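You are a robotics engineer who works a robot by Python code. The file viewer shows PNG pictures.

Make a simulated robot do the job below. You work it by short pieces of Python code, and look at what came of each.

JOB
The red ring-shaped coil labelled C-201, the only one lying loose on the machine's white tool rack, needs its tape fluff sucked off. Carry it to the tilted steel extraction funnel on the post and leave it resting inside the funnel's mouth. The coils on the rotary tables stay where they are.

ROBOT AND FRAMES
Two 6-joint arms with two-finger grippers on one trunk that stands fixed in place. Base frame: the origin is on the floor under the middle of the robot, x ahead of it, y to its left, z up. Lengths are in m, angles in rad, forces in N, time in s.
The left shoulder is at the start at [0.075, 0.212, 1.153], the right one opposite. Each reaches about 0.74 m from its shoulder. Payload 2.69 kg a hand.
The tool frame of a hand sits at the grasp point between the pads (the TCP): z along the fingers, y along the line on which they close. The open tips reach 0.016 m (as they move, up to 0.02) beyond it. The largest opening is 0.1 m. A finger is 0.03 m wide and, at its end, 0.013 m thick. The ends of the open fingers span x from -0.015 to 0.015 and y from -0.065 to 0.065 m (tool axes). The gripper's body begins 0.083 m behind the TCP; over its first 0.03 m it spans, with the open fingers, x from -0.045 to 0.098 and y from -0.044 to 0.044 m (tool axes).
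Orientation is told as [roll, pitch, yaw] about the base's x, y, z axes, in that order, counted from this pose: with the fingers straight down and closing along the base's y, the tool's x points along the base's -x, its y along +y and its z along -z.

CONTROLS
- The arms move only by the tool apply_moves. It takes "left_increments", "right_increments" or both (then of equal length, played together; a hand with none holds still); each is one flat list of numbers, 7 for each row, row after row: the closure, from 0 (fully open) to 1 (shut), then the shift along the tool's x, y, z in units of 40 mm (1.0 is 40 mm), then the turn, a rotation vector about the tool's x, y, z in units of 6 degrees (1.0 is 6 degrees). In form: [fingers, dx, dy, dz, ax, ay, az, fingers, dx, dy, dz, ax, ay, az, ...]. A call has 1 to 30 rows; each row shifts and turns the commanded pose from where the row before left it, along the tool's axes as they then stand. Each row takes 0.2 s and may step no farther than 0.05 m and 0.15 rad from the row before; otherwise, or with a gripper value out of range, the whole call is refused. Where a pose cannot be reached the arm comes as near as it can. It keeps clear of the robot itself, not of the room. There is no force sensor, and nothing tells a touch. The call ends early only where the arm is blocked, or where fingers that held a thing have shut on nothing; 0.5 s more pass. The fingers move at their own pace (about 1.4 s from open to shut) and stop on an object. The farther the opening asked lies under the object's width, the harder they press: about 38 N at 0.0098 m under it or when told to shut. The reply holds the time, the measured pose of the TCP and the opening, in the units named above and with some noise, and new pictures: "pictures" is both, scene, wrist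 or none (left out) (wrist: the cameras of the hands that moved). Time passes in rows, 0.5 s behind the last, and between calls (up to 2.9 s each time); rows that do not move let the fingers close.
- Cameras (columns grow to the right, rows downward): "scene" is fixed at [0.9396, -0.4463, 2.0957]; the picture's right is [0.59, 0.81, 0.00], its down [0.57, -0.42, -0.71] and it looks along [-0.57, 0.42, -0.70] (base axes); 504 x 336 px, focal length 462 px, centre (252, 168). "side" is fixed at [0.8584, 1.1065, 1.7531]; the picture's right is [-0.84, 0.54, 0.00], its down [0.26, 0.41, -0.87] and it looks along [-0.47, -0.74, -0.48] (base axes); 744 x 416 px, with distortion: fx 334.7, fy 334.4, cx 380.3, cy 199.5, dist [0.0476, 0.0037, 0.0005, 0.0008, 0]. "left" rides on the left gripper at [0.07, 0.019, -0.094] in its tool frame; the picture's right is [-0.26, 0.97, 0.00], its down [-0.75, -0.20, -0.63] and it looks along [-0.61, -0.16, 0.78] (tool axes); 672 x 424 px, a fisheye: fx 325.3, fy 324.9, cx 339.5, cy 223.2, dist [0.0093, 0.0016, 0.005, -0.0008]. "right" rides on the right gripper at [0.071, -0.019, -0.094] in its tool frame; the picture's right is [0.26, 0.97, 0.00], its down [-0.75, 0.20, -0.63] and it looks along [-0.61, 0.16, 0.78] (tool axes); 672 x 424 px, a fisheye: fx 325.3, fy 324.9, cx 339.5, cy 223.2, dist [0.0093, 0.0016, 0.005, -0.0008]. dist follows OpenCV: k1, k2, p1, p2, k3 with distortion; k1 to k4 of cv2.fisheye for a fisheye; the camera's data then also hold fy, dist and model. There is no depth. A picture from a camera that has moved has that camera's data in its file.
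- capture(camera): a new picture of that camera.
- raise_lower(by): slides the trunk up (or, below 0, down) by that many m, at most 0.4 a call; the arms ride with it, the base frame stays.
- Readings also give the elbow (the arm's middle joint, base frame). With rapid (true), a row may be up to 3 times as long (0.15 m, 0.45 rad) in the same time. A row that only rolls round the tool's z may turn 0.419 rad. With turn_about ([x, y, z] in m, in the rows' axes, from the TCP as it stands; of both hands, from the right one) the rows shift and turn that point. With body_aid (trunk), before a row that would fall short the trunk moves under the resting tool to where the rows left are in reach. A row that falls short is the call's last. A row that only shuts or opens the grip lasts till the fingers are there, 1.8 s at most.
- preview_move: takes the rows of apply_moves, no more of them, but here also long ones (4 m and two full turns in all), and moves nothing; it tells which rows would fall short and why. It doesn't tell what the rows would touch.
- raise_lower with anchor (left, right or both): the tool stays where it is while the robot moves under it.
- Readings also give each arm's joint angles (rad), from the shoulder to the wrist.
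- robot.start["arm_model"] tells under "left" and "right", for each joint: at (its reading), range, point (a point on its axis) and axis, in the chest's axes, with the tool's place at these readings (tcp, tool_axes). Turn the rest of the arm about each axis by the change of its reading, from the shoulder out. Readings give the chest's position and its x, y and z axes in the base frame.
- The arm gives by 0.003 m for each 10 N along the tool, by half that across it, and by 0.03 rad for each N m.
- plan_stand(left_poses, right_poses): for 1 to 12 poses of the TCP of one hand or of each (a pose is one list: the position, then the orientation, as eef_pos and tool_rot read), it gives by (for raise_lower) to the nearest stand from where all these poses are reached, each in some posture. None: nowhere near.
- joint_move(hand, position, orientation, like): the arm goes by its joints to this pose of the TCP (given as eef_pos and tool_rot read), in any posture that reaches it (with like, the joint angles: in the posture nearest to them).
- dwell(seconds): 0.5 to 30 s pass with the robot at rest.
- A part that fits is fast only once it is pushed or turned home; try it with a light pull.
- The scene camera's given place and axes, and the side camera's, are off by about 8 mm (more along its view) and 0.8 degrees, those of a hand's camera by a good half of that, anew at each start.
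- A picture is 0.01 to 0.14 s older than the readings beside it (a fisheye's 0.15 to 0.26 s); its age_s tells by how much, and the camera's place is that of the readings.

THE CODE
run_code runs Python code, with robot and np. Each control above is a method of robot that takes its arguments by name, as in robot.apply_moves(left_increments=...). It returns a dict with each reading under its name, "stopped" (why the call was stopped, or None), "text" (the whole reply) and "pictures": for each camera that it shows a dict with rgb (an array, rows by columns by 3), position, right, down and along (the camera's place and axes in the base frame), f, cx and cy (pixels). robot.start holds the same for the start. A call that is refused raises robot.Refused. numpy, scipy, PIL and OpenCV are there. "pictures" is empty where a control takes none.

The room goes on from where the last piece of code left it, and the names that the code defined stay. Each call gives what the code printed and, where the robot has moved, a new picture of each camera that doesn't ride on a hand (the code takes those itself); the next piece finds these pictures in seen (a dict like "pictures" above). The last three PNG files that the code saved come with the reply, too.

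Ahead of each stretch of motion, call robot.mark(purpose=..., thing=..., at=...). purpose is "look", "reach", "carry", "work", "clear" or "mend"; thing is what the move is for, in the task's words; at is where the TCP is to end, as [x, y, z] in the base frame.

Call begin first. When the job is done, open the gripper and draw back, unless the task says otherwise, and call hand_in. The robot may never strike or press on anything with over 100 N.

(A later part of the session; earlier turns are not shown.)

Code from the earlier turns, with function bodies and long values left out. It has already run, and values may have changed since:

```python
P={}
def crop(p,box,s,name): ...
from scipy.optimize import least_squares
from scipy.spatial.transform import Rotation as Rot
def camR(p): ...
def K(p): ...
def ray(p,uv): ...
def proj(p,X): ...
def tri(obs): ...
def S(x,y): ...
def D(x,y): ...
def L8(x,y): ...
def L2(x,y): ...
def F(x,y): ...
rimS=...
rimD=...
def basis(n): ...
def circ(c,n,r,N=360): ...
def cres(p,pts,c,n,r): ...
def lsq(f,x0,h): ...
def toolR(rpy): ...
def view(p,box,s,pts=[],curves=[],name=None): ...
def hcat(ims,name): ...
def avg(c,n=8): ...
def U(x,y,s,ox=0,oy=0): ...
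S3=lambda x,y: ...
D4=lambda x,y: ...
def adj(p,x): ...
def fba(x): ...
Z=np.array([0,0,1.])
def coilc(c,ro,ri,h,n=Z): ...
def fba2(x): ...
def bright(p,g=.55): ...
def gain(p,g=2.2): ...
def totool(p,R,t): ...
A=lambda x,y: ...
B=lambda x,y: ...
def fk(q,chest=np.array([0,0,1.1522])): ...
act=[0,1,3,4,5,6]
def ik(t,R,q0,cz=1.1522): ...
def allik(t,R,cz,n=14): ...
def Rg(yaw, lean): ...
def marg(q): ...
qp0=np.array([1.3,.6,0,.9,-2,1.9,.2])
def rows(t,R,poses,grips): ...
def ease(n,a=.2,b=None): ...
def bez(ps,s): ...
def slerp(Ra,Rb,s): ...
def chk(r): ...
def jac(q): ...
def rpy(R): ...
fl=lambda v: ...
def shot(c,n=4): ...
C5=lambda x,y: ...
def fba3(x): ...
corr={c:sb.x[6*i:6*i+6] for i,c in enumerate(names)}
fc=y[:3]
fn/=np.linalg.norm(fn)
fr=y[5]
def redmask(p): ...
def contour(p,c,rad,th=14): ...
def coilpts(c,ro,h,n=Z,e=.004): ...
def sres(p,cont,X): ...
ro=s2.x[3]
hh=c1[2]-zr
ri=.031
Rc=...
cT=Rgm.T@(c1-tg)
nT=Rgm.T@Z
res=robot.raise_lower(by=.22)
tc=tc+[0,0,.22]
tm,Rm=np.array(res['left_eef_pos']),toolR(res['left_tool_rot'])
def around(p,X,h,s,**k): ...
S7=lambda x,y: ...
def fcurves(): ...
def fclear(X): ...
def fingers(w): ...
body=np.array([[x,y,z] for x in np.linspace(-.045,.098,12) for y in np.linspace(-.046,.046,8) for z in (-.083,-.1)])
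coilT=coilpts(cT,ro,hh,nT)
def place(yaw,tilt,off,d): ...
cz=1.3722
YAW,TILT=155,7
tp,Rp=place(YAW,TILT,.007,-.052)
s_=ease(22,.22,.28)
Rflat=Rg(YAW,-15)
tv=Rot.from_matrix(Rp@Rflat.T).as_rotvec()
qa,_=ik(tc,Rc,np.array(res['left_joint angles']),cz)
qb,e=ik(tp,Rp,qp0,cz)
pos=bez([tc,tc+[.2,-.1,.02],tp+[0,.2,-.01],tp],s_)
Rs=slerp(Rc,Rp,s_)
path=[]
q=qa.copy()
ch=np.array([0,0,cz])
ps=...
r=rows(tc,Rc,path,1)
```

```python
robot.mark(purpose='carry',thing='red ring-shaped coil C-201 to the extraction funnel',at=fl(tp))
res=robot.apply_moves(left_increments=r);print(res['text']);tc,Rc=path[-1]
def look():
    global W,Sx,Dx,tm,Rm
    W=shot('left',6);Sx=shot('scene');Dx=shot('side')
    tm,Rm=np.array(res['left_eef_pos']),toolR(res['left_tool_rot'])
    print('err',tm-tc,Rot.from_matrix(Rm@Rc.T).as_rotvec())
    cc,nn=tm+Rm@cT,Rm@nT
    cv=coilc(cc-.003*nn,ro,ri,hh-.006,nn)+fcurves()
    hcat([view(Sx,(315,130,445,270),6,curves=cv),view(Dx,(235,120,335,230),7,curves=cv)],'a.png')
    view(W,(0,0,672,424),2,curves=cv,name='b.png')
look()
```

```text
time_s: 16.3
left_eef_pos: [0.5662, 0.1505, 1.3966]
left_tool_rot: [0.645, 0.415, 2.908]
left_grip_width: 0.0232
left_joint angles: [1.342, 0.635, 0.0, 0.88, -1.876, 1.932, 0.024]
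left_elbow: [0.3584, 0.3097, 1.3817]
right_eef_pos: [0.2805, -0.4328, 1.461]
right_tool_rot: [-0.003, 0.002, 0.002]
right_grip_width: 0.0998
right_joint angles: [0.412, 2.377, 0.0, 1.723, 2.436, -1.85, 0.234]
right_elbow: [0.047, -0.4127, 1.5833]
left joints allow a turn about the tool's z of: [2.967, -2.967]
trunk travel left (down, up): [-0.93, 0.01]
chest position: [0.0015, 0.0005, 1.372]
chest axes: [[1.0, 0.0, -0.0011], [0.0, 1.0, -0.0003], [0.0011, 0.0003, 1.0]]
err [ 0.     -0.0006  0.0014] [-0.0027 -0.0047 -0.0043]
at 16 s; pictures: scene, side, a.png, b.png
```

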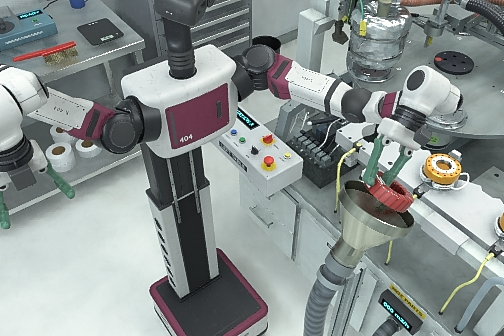

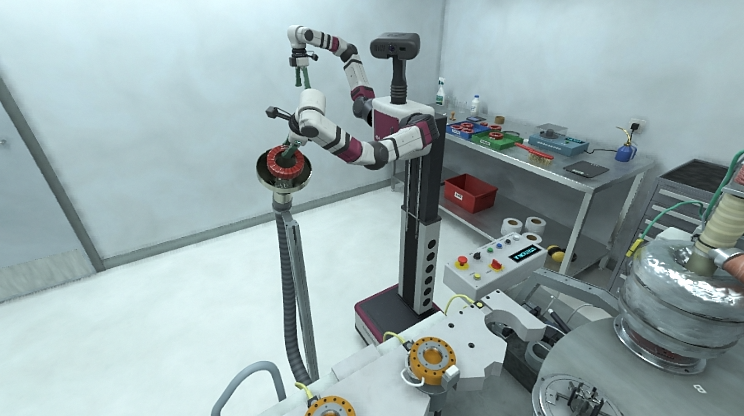

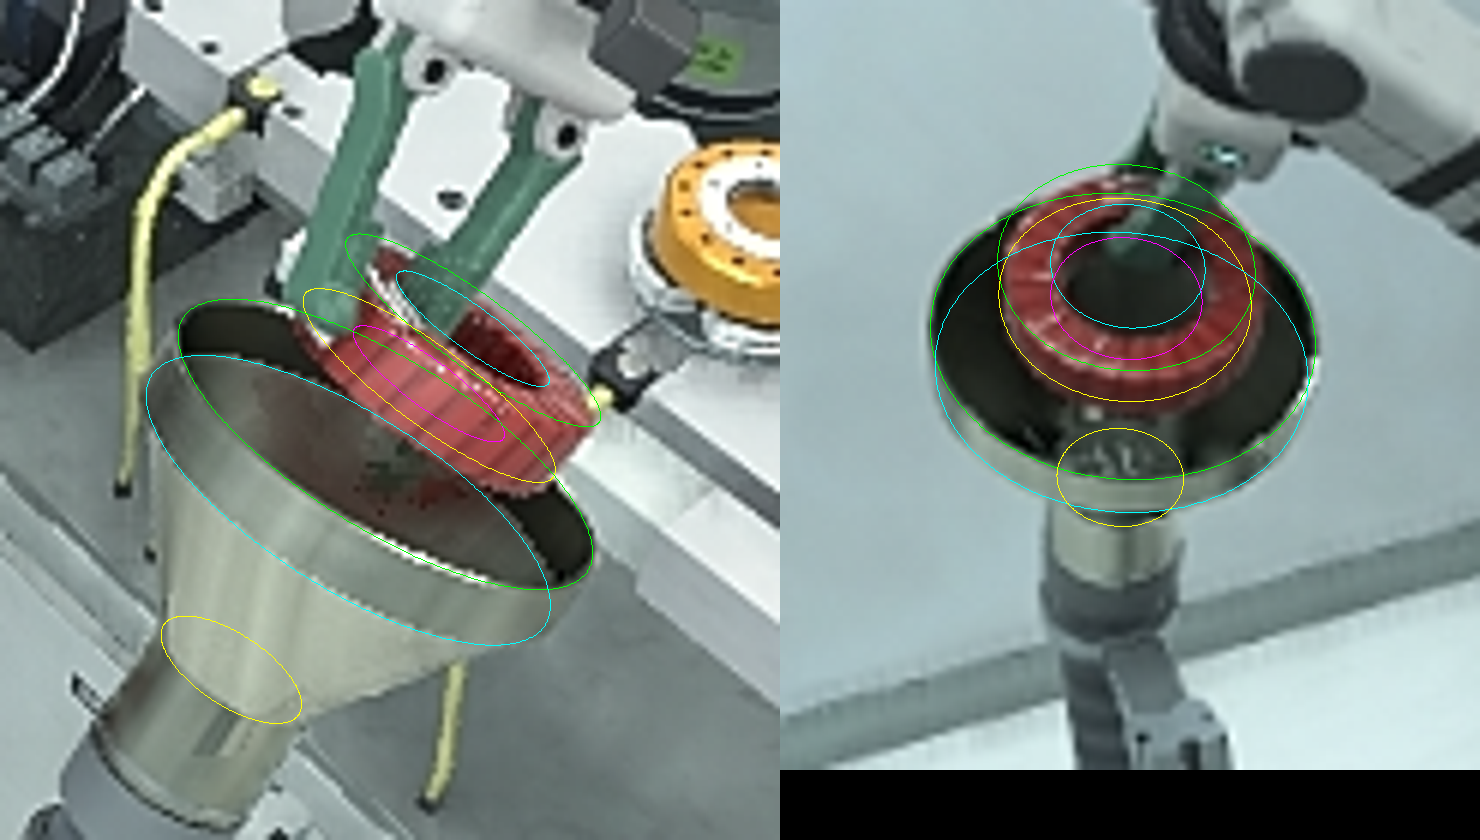

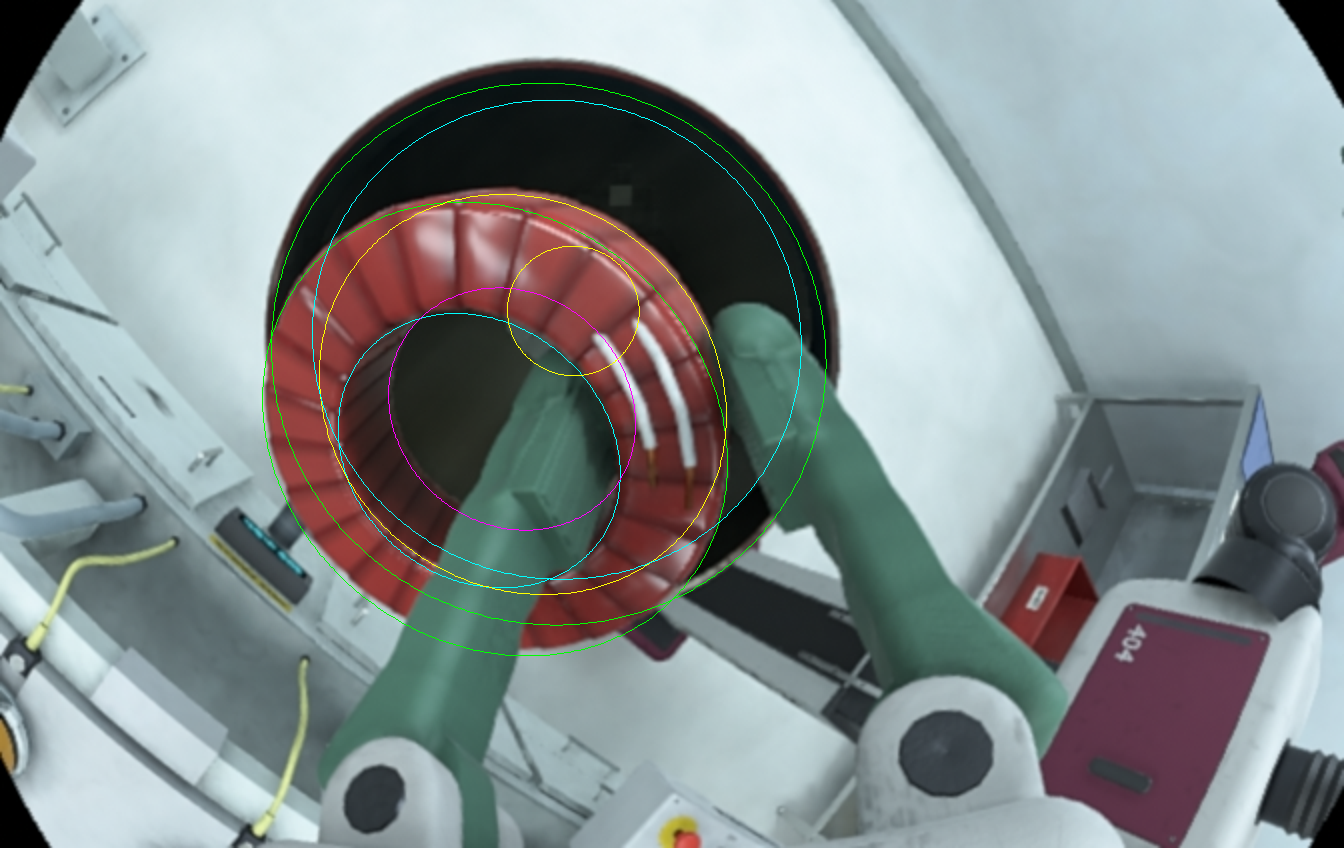

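```python
g=W['rgb'].astype(float).mean(2)
from scipy.ndimage import map_coordinates
cen=L2(552,340);rimW=[]
for a in np.radians(list(range(-176,6,7))+[47,51,55,59]):
    rr=np.arange(125,155,.1);xy=cen+np.outer(rr,[np.cos(a),np.sin(a)]);v=map_coordinates(g,[xy[:,1],xy[:,0]],order=1)
    if a<.2:
        i=np.nonzero(v<v[-20:].mean()-45)[0].max();rimW.append(xy[i])
rimW+=[L2(770,533),L2(735,565),L2(700,587)]
cS=[U(x,y,6,315,130) for x,y in [(378,249),(410,253),(485,291),(540,335),(580,380),(597,415),(583,448),(555,483),(525,493),(470,482),(410,450),(350,402),(305,350),(298,325)]]
cD=[U(x-780,y,7,235,120) for x,y in [(1003,280),(1012,235),(1045,195),(1100,174),(1235,215),(1263,275),(1260,330),(1230,380),(1180,408),(1135,415),(1075,400),(1025,355)]]
cc,nn=tm+Rm@cT,Rm@nT
fc_old,fn_old=fc.copy(),fn.copy()
def f(x):
    c=x[:3];n=np.array([x[3],x[4],1.]);o=x[6:9];X=coilpts(cc+o,ro,hh,nn)
    return np.r_[cres(W,rimW,c,n,x[5]+x[9]),cres(Sx,rimS,c+o,n,x[5])*2,cres(Dx,rimD,c+o,n,x[5])*2,2*sres(Sx,cS,X),2*sres(Dx,cD,X),(x[9]-.001)/.0005]
s6=lsq(f,np.r_[fc,fn[:2]/fn[2],fr,0,0,0,.001],[3e-4]*3+[3e-3]*2+[3e-4]*5);print(s6.x,np.abs(s6.fun).max(),np.std(s6.fun))
fc=s6.x[:3];fn=np.r_[s6.x[3:5],1];fn/=np.linalg.norm(fn);fr=s6.x[5];ofs=s6.x[6:9];rin=fr-.001
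print(fc-fc_old,fn)
Rt=Rot.align_vectors([fn],[Z])[0].as_matrix()
view(bright(W),(100,10,450,340),3.5,curves=fcurves(),name='b.png')
Sy=dict(Sx);Sy['position']=Sx['position']-ofs
view(Sy,(345,130,425,220),11,pts=fingers(.0232)@Rm.T+tm,name='a.png')
for off in [.005,.007,.008,.009]:
    for d in [.026,.028,.03,.032]:
        t,R=place(YAW,TILT,off,d);print(off,d,fclear(coilT@R.T+t).min().round(4),[fclear(fingers(w)@R.T+t).min().round(4) for w in (.023,.033,.036)])
```

```text
[ 0.5857  0.1488  1.3406  0.0122  0.5617  0.0804 -0.0018  0.0006 -0.0062
  0.0008] 2.971849800128904 0.9152626686906348
[ 0.0024 -0.0012  0.0066] [0.0106 0.4897 0.8718]
0.005 0.026 0.0052 [np.float64(0.0062), np.float64(0.0024), np.float64(0.0012)]
0.005 0.028 0.0042 [np.float64(0.0052), np.float64(0.0013), np.float64(0.0002)]
0.005 0.03 0.0031 [np.float64(0.0041), np.float64(0.0003), np.float64(-0.0009)]
0.005 0.032 0.0021 [np.float64(0.0031), np.float64(-0.0007), np.float64(-0.0019)]
0.007 0.026 0.0035 [np.float64(0.0079), np.float64(0.004), np.float64(0.0029)]
0.007 0.028 0.0024 [np.float64(0.0068), np.float64(0.003), np.float64(0.0018)]
0.007 0.03 0.0014 [np.float64(0.0058), np.float64(0.002), np.float64(0.0008)]
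0.007 0.032 0.0004 [np.float64(0.0048), np.float64(0.0009), np.float64(-0.0002)]
0.008 0.026 0.0026 [np.float64(0.0087), np.float64(0.0049), np.float64(0.0037)]
0.008 0.028 0.0016 [np.float64(0.0077), np.float64(0.0038), np.float64(0.0027)]
0.008 0.03 0.0006 [np.float64(0.0066), np.float64(0.0028), np.float64(0.0017)]
0.008 0.032 -0.0005 [np.float64(0.0056), np.float64(0.0018), np.float64(0.0006)]
0.009 0.026 0.0018 [np.float64(0.0095), np.float64(0.0057), np.float64(0.0046)]
0.009 0.028 0.0007 [np.float64(0.0085), np.float64(0.0047), np.float64(0.0035)]
0.009 0.03 -0.0003 [np.float64(0.0074), np.float64(0.0036), np.float64(0.0025)]
0.009 0.032 -0.0013 [np.float64(0.0064), np.float64(0.0026), np.float64(0.0015)]
at 16 s; pictures: b.png, a.png
```

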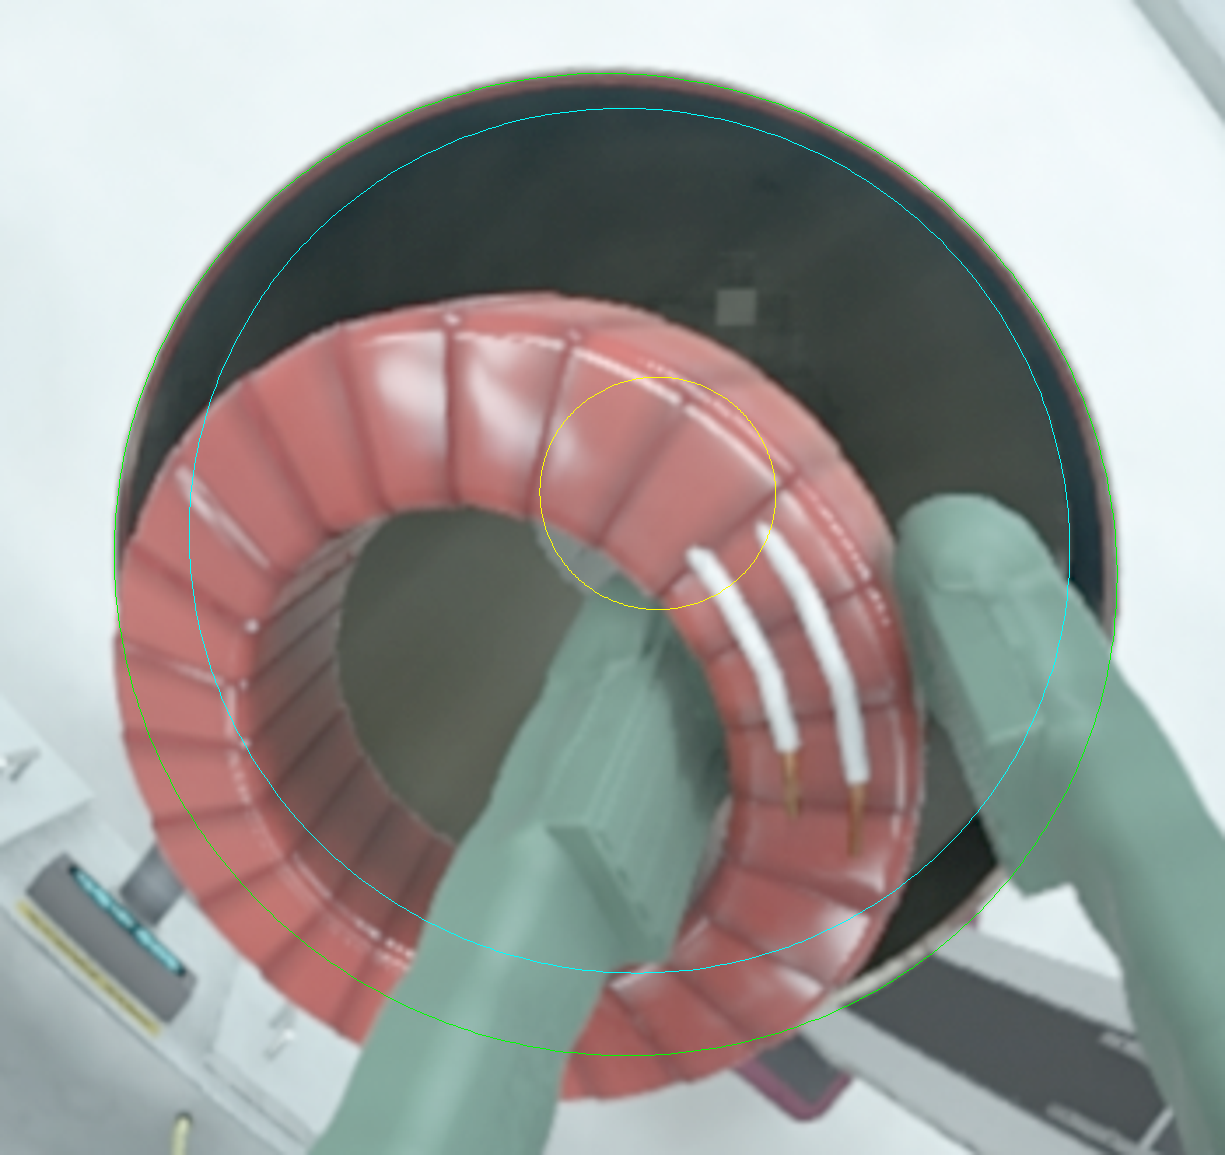

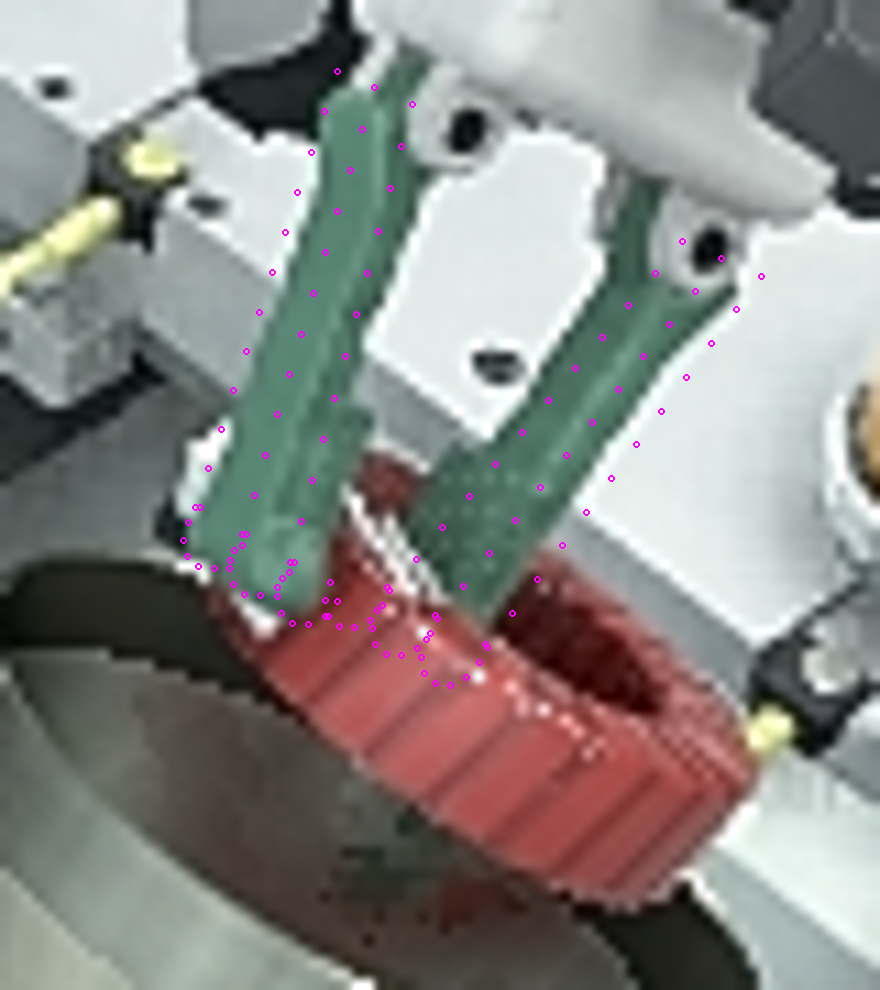

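```python
rin,rn=.078,.0272
tq,Rq=place(YAW,TILT,.0075,.028)
print(fclear(coilT@Rq.T+tq).min(),[fclear(fingers(w)@Rq.T+tq).min().round(4) for w in (.023,.033,.036)])
tq=tq-np.array([0,-.0004,.001])
s_=ease(9,.25,.55)
path=list(zip([tc+(tq-tc)*u for u in s_],slerp(Rc,Rq,s_)))
r=rows(tc,Rc,path,1);chk(r)
pv=robot.preview_move(left_increments=r);print(pv['text'])
if pv['text'].startswith('every'):
    robot.mark(purpose='carry',thing="red ring-shaped coil C-201 into the funnel's mouth",at=fl(tq))
    res=robot.apply_moves(left_increments=r);print(res['text']);tc,Rc=path[-1]
    for c in ['scene','side']: corr[c]=corr[c].copy();corr[c][:3]-=camR(P[c]).T@ofs
    look()
```

```text
0.0007861915543247652 [np.float64(0.006), np.float64(0.0022), np.float64(0.0011)]
rows 9 max step 0.0139508317780292 0.0005531704105876484
every row is in reach
time_s: 18.4
left_eef_pos: [0.5658, 0.1113, 1.3323]
left_tool_rot: [0.646, 0.412, 2.909]
left_grip_width: 0.0232
left_joint angles: [1.183, 0.522, 0.0, 1.047, -1.929, 1.843, 0.075]
left_elbow: [0.3567, 0.2911, 1.3248]
right_eef_pos: [0.2784, -0.433, 1.4593]
right_tool_rot: [-0.003, 0.0, 0.002]
right_grip_width: 0.0998
right_joint angles: [0.412, 2.379, 0.0, 1.723, 2.436, -1.848, 0.232]
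right_elbow: [0.047, -0.4127, 1.5833]
left joints allow a turn about the tool's z of: [2.967, -2.793]
trunk travel left (down, up): [-0.93, 0.01]
chest position: [0.0003, 0.0, 1.3722]
chest axes: [[1.0, 0.0, -0.0006], [0.0, 1.0, 0.0], [0.0006, 0.0, 1.0]]
err [-0.0021 -0.0004  0.0015] [-0.0005  0.0001 -0.0042]
at 18 s; pictures: scene, side, a.png, b.png
```

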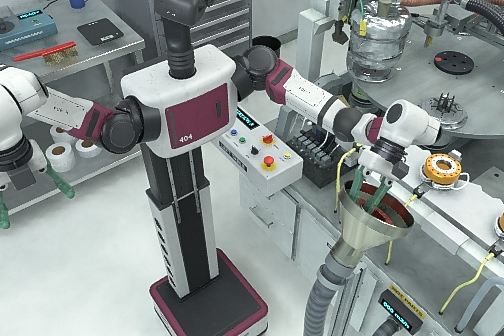

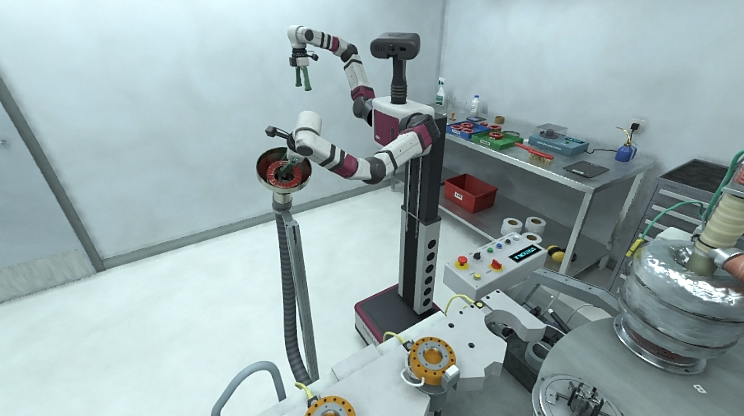

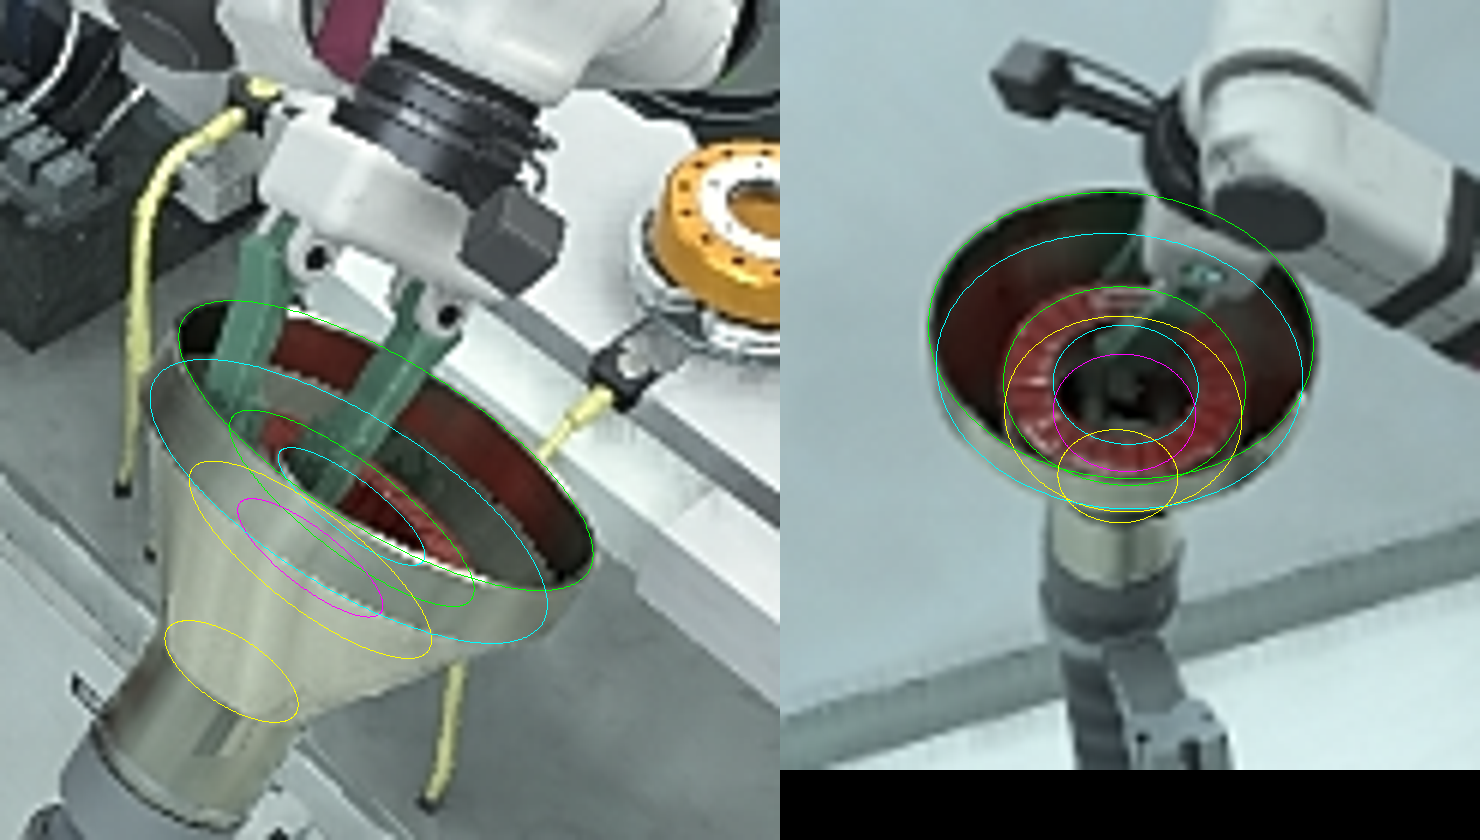

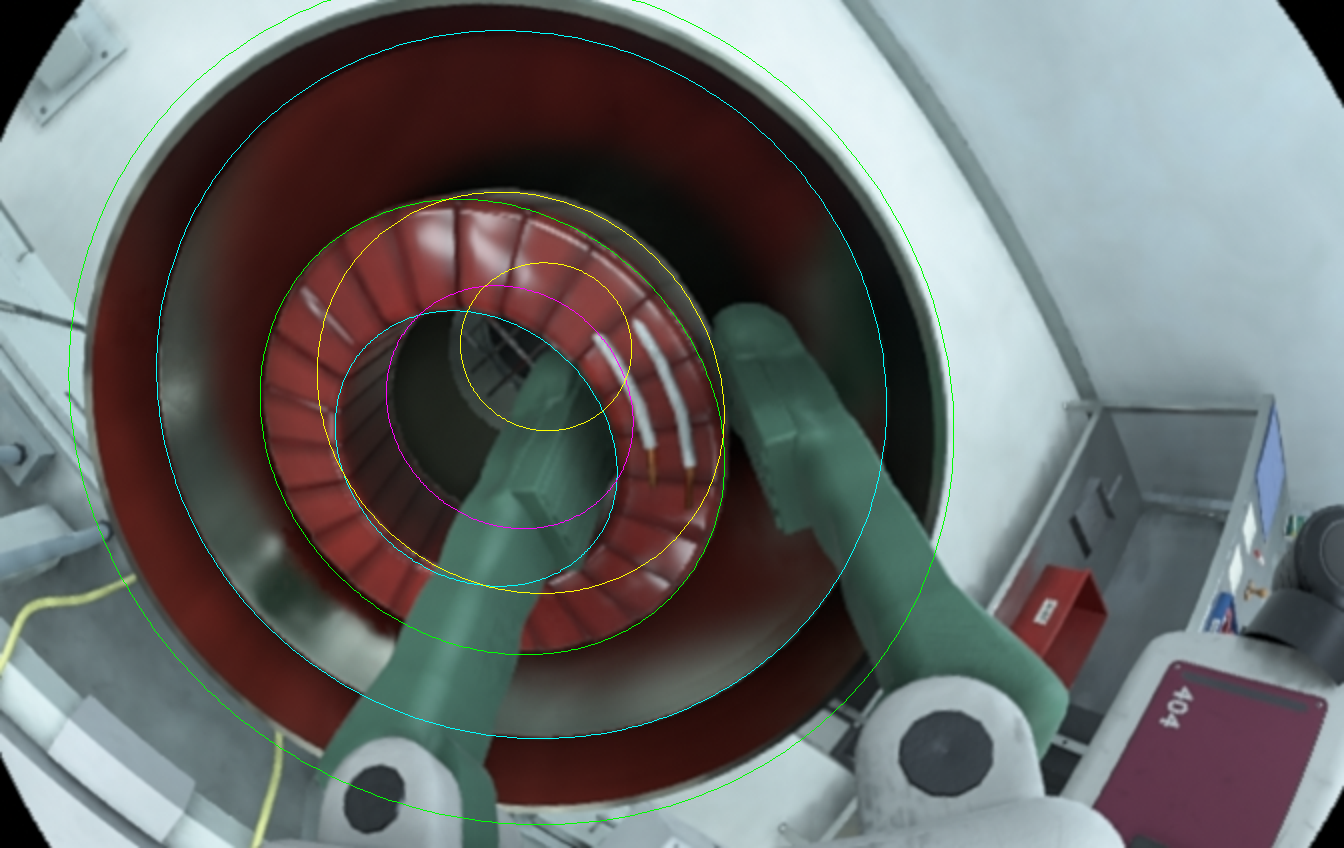

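```python
rimW2=[L2(*a) for a in [(84,365),(91,275),(120,195),(170,120),(240,60),(310,24),(380,4),(600,6),(700,45),(790,112),(860,190),(915,290),(943,380),(946,460),(937,530),(800,735),(720,775),(640,798),(560,807),(505,806),(300,742),(215,680),(140,580)]]
rimWi=[L2(*a) for a in [(93,365),(128,200),(245,68),(385,13),(480,4),(600,16),(783,120),(908,295),(938,455)]]
for R_ in [.079,.080,.081]:
    s7=lsq(lambda x:cres(W,rimW2,x[:3],fn,R_),fc,[3e-4]*3);print(R_,s7.x-fc,(s7.x-fc)@fn,np.std(s7.fun))
    print('  inner',lsq(lambda x:cres(W,rimWi,s7.x,fn,x[0]),[.078],[3e-4]).x)
s7=lsq(lambda x:cres(W,rimW2,x[:3],fn,.080),fc,[3e-4]*3)
fc2=fc.copy();fc=s7.x
X=coilT@Rm.T+tm;print('coil gap',fclear(X).min(),'finger',[fclear(fingers(w)@Rm.T+tm).min().round(4) for w in (.023,.033,.036)])
cc=tm+Rm@cT;v=cc-fc;ax=np.cross(Rm[:,1],fn);ax/=np.linalg.norm(ax);ey=np.cross(fn,ax);print('depth',-v@fn,'off',-v@ey,'side',v@ax)
view(bright(W),(20,0,500,424),2.5,curves=fcurves(),name='b.png')
```

```text
0.079 [-0.0002 -0.0013 -0.0018] -0.0022429866301082553 2.2014603994880897
  inner [0.0772]
0.08 [-0.0004 -0.0012 -0.0032] -0.003376711474457834 2.2014566987552424
  inner [0.0782]
0.081 [-0.0007 -0.0012 -0.0045] -0.004510756917492244 2.2014605147666253
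  inner [0.0791]
coil gap 0.003802008411376843 finger [np.float64(0.0066), np.float64(0.0028), np.float64(0.0017)]
depth 0.02430313063395699 off 0.006114368018098056 side 0.0010871102276960552
at 18 s; pictures: b.png
```

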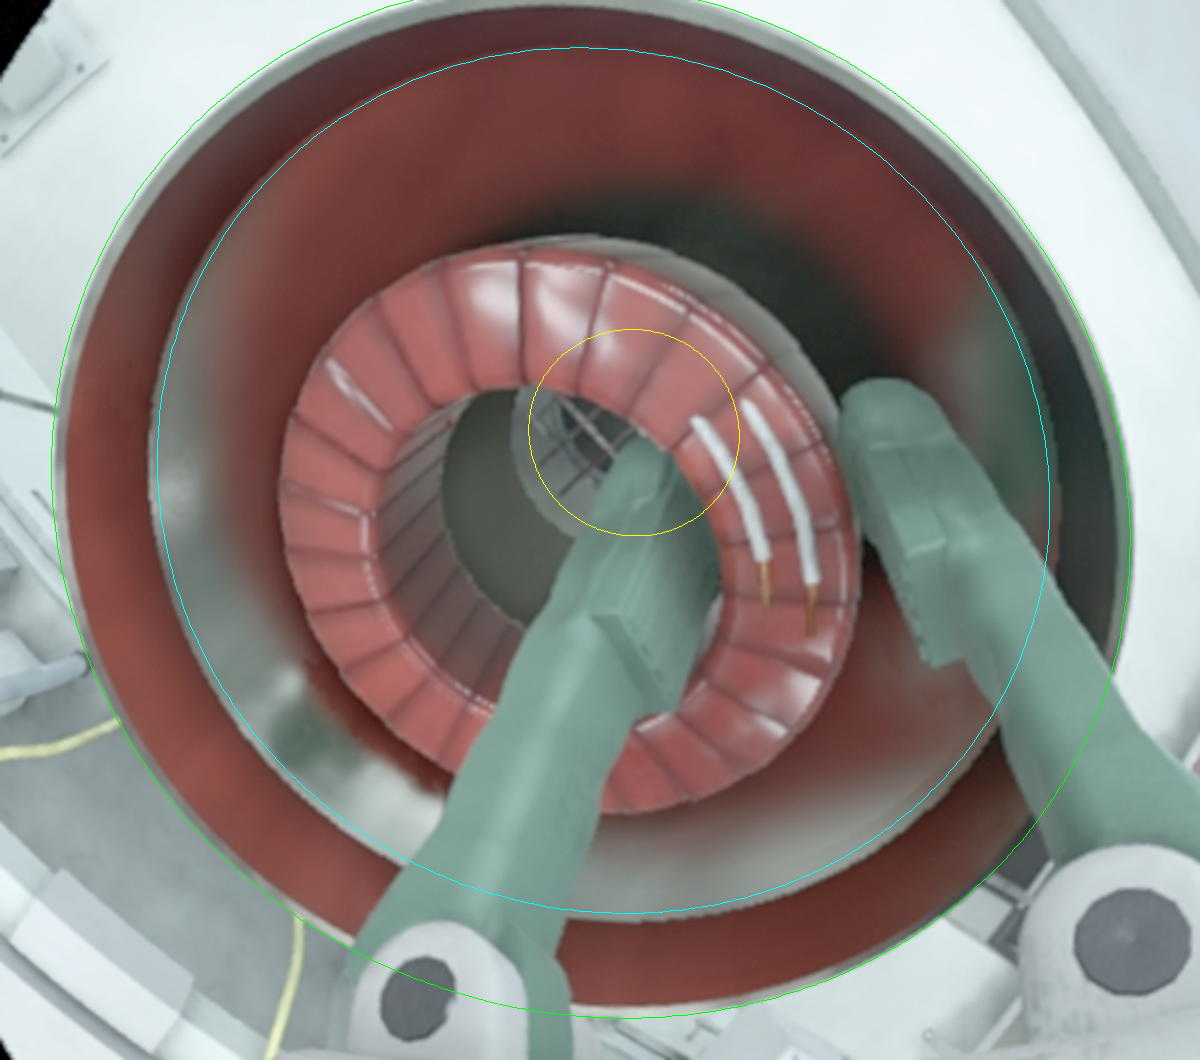

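```python
tq=tc-.004*fn-.0025*ey
path=[(tc+(tq-tc)*u,Rc) for u in (.6,1)]
robot.mark(purpose='carry',thing="red ring-shaped coil C-201 into the funnel's mouth",at=fl(tq))
res=robot.apply_moves(left_increments=rows(tc,Rc,path,1));tc=tq
print(res['stopped'],np.array(res['left_eef_pos'])-tc)
robot.mark(purpose='clear',thing='red ring-shaped coil C-201',at=fl(tq))
res=robot.apply_moves(left_increments=[.66,0,0,0,0,0,0]);print(res['text'])
look()
view(bright(W),(20,0,500,424),2.5,name='b.png')
```

```text
None [-0.0028 -0.0015  0.0038]
time_s: 20.9
left_eef_pos: [0.5668, 0.1127, 1.3271]
left_tool_rot: [0.647, 0.413, 2.91]
left_grip_width: 0.0343
left_joint angles: [1.175, 0.518, 0.0, 1.035, -1.93, 1.834, 0.059]
left_elbow: [0.3574, 0.2941, 1.322]
right_eef_pos: [0.2789, -0.4334, 1.4603]
right_tool_rot: [-0.001, 0.0, 0.002]
right_grip_width: 0.0998
right_joint angles: [0.414, 2.377, 0.0, 1.723, 2.436, -1.85, 0.234]
right_elbow: [0.047, -0.4127, 1.5833]
left joints allow a turn about the tool's z of: [2.967, -2.793]
trunk travel left (down, up): [-0.93, 0.01]
chest position: [0.0002, -0.0003, 1.372]
chest axes: [[1.0, 0.0001, 0.0003], [-0.0001, 1.0, 0.0005], [-0.0003, -0.0005, 1.0]]
err [-0.0021  0.001   0.0009] [-0.0016 -0.0006 -0.0036]
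at 21 s; pictures: scene, side, a.png, b.png
```

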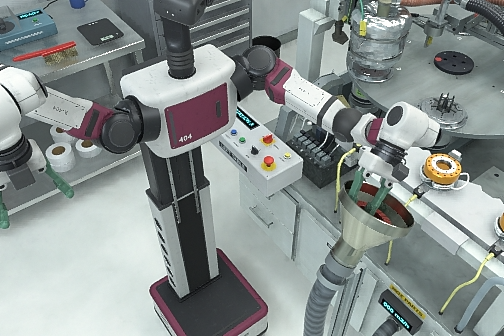

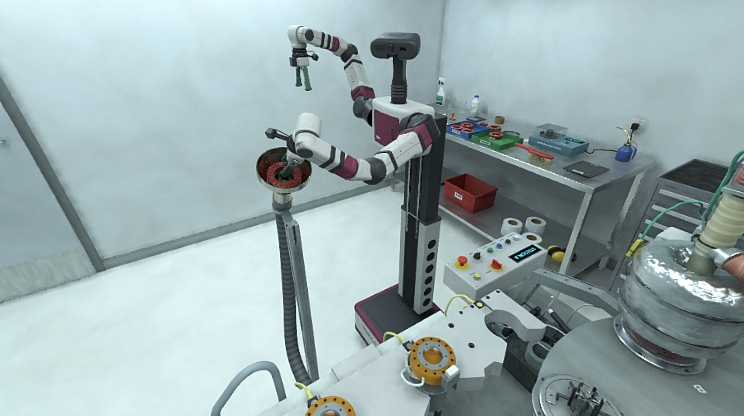

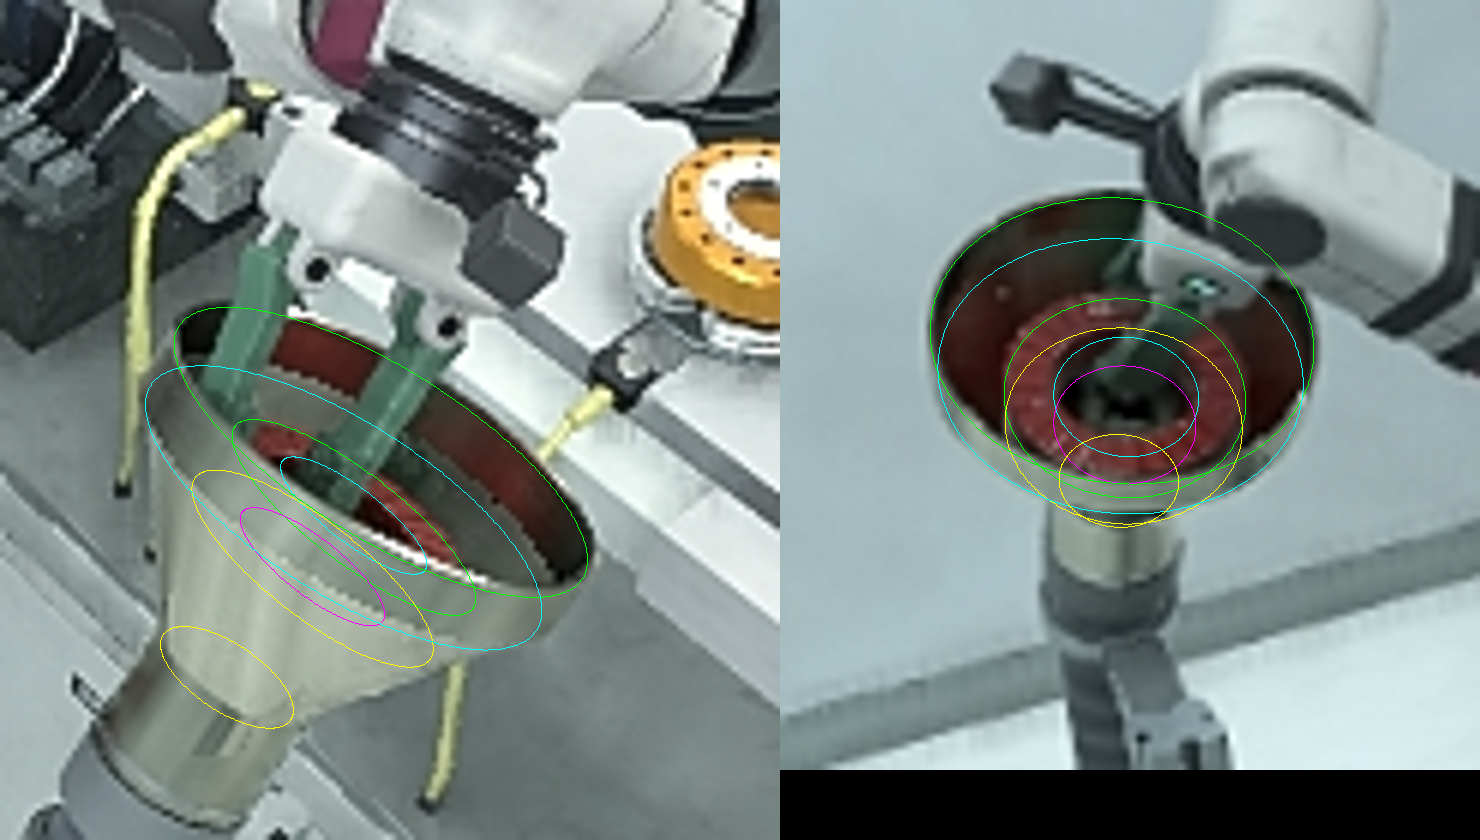

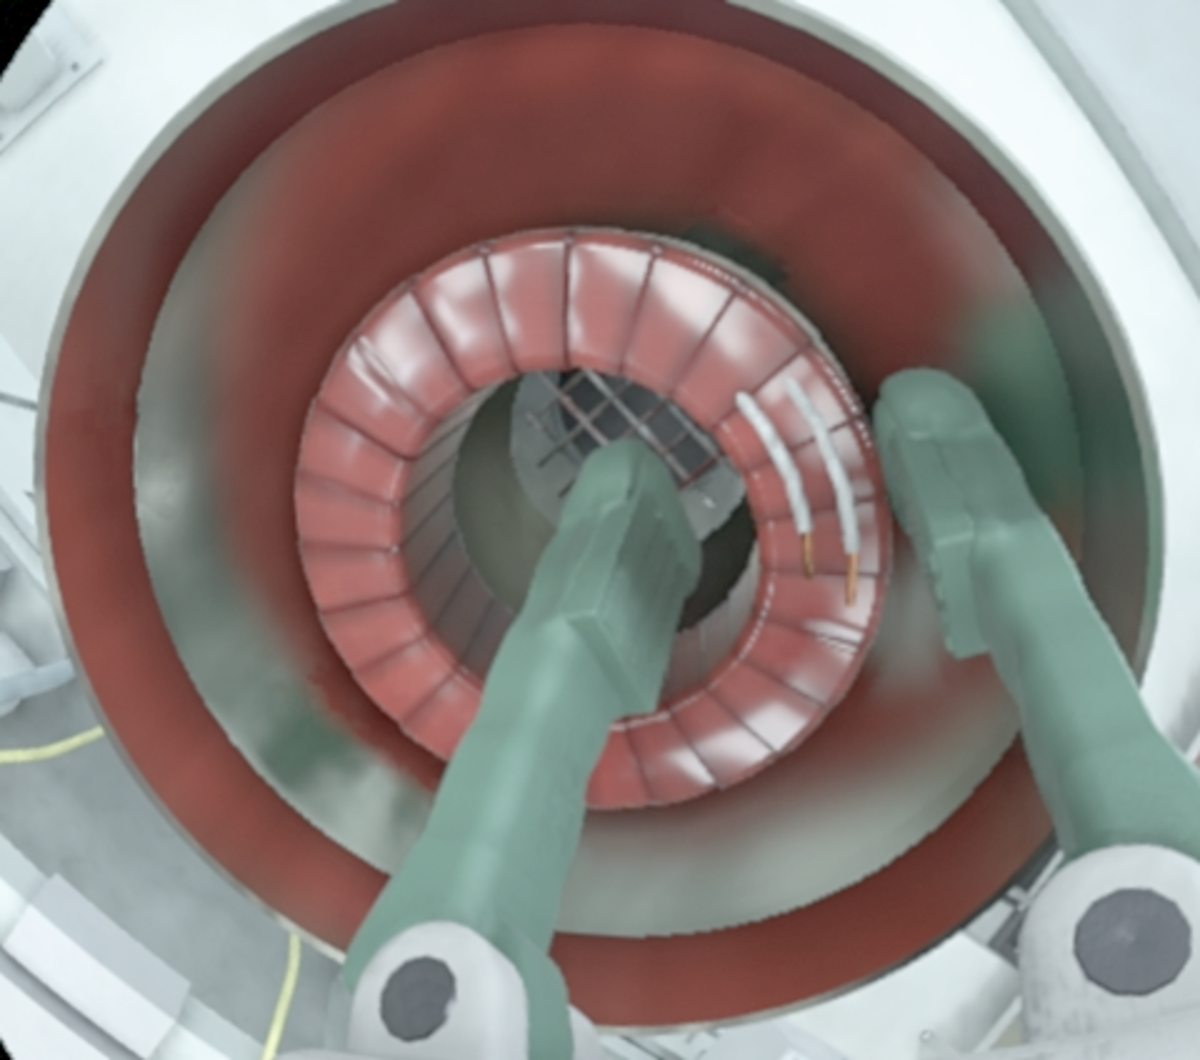

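```python
fc=(fc+fc2)/2
te=np.array([.525,.265,1.41])
s_=ease(13,.35,.3)
pos=bez([tc,tc+.115*fn-.004*ey,te+[.02,-.07,.01],te],s_)
q,_=ik(tc,Rc,np.array(res['left_joint angles']),cz);path=[];gr=[]
for u,t in zip(s_,pos):
    def f(x):
        q=np.zeros(7);q[act]=x;a,b,_=fk(q,ch)
        return np.r_[10*(a-t),.2*Rot.from_matrix(b@Rc.T).as_rotvec(),3*max(0,q[5]-1.93)]
    q[act]=least_squares(f,q[act]).x;t,R,ps=fk(q,ch);R=Rot.from_matrix(R).as_matrix();path.append((t,R))
    h=(t-fc)@fn;g=.66 if h<.055 else 0;gr.append(g)
    print(t,round(h,3),g,np.round(q,2),jac(q),fclear(fingers(.1*(1-g))@R.T+t).min().round(3))
r=rows(tc,Rc,path,gr);chk(r)
pv=robot.preview_move(left_increments=r);print(pv['text'])
ok=min(fclear(fingers(.1*(1-g))@R.T+t).min() for (t,R),g in zip(path,gr))>0
if pv['text'].startswith('every') and ok:
    robot.mark(purpose='clear',thing='red ring-shaped coil C-201 in the extraction funnel',at=fl(te))
    res=robot.apply_moves(left_increments=r);print(res['text']);tc,Rc=path[-1]
    W=shot('left',6);Sx=shot('scene');Dx=shot('side')
    hcat([view(Sx,(315,130,445,270),6),view(Dx,(235,120,335,230),7)],'a.png')
    view(bright(W,.7),(0,0,672,424),2,name='b.png')
```

```text
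[0.5689 0.113  1.3284] -0.027 0.66 [ 1.18  0.52  0.    1.03 -1.93  1.83  0.06] -0.075 0.004
[0.5691 0.117  1.3348] -0.019 0.66 [ 1.2   0.53  0.    1.01 -1.93  1.84  0.06] -0.0741 0.008
[0.5691 0.1237 1.3453] -0.007 0.66 [ 1.22  0.55  0.    0.99 -1.91  1.86  0.05] -0.0724 0.013
[0.5686 0.1335 1.3598] 0.011 0.66 [ 1.26  0.58  0.    0.96 -1.9   1.88  0.04] -0.07 0.015
[0.5668 0.147  1.3777] 0.033 0.66 [ 1.3   0.62  0.    0.91 -1.88  1.91  0.03] -0.0669 0.025
[0.5632 0.1624 1.394 ] 0.055 0.66 [ 1.32  0.66  0.    0.89 -1.85  1.93  0.02] -0.0649 0.043
[0.5572 0.1802 1.4067] 0.074 0 [ 1.31  0.72  0.    0.91 -1.8   1.93  0.03] -0.0656 0.053
[0.549  0.2002 1.4136] 0.09 0 [ 1.29  0.78  0.    0.95 -1.74  1.93  0.03] -0.0665 0.062
[0.5402 0.2211 1.4149] 0.101 0 [ 1.25  0.84  0.    0.98 -1.68  1.93  0.03] -0.0669 0.072
[0.5329 0.2402 1.4133] 0.109 0 [ 1.21  0.89  0.    0.99 -1.64  1.93  0.01] -0.0666 0.083
[0.5283 0.2539 1.4115] 0.114 0 [ 1.19  0.92  0.    0.99 -1.61  1.93 -0.01] -0.0658 0.093
[0.5258 0.2622 1.4103] 0.117 0 [ 1.18  0.94  0.    0.99 -1.6   1.93 -0.03] -0.0652 0.1
[0.525  0.265  1.4099] 0.118 0 [ 1.17  0.95  0.    0.99 -1.59  1.93 -0.03] -0.065 0.102
rows 13 max step 0.02273307972668167 0.03443634650026581
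every row is in reach
time_s: 23.7
left_eef_pos: [0.525, 0.2641, 1.4113]
left_tool_rot: [0.685, 0.509, 2.987]
left_grip_width: 0.1
left_joint angles: [1.168, 0.951, 0.0, 0.998, -1.585, 1.927, -0.033]
left_elbow: [0.3088, 0.3967, 1.3765]
right_eef_pos: [0.2784, -0.4321, 1.4613]
right_tool_rot: [-0.003, 0.0, 0.002]
right_grip_width: 0.0998
right_joint angles: [0.412, 2.377, 0.0, 1.723, 2.436, -1.85, 0.234]
right_elbow: [0.047, -0.4127, 1.5833]
left joints allow a turn about the tool's z of: [2.967, -2.967]
trunk travel left (down, up): [-0.93, 0.01]
chest position: [-0.0014, -0.0, 1.3726]
chest axes: [[1.0, 0.0, -0.0001], [0.0, 1.0, 0.0], [0.0001, 0.0, 1.0]]
at 24 s; pictures: scene, side, a.png, b.png
```

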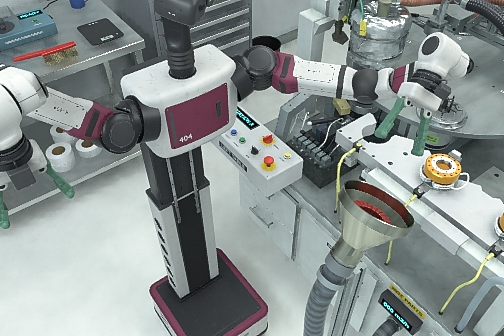

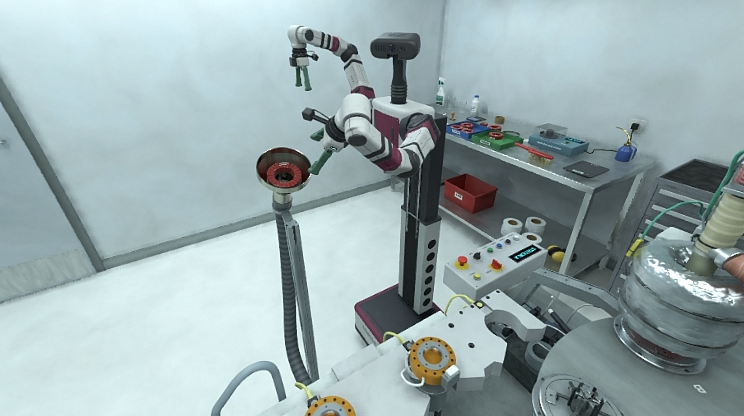

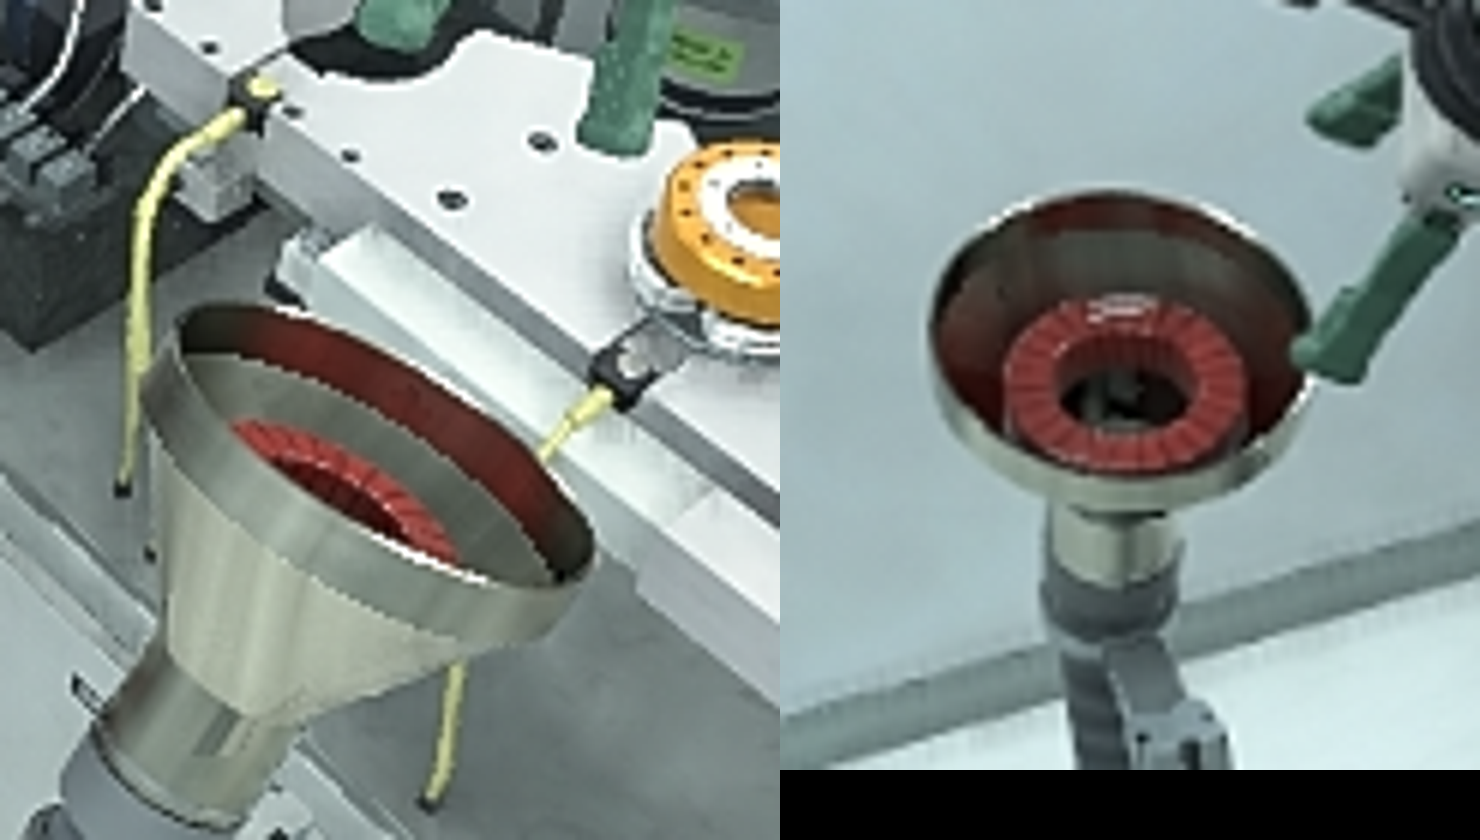

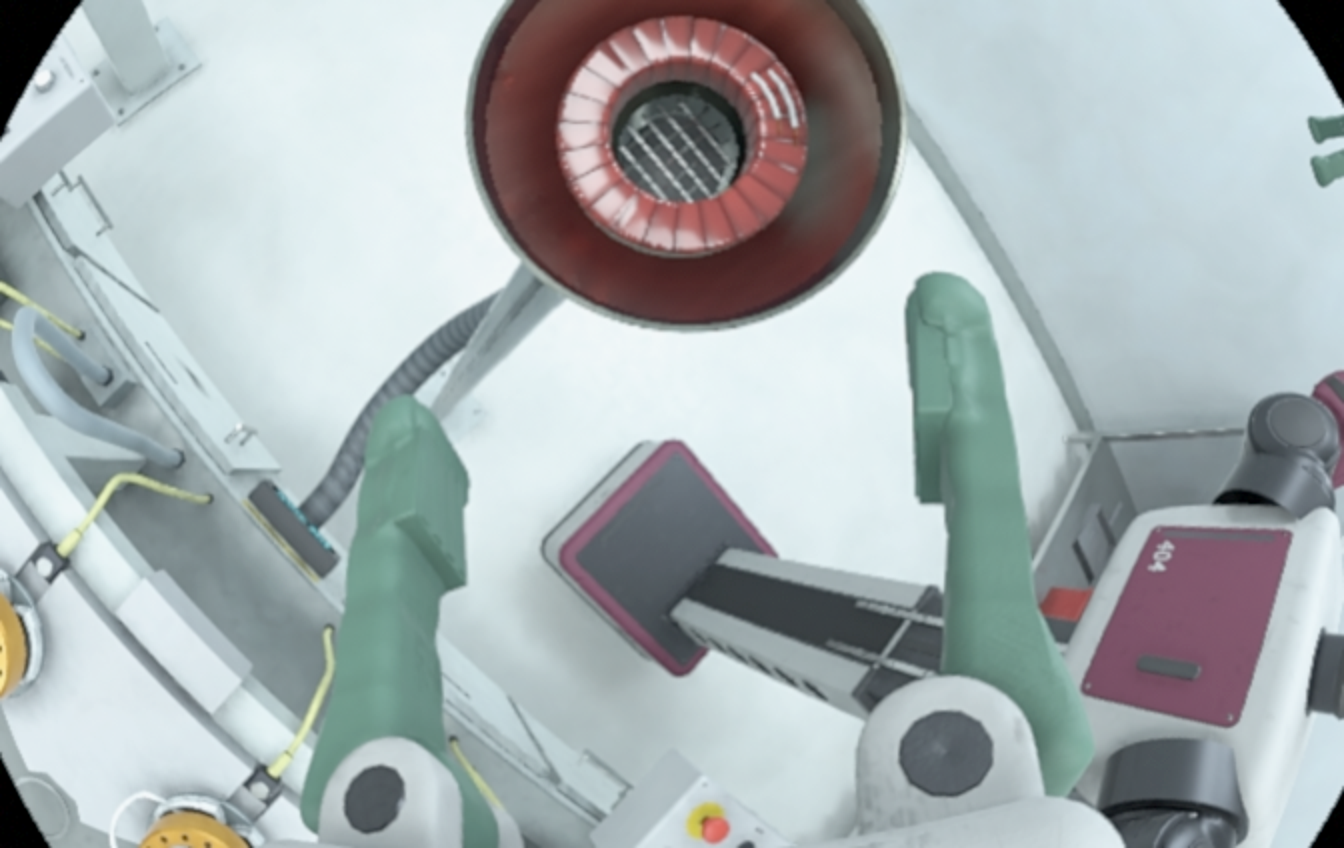

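Request:
hand_in()

```text
Handed in.
```

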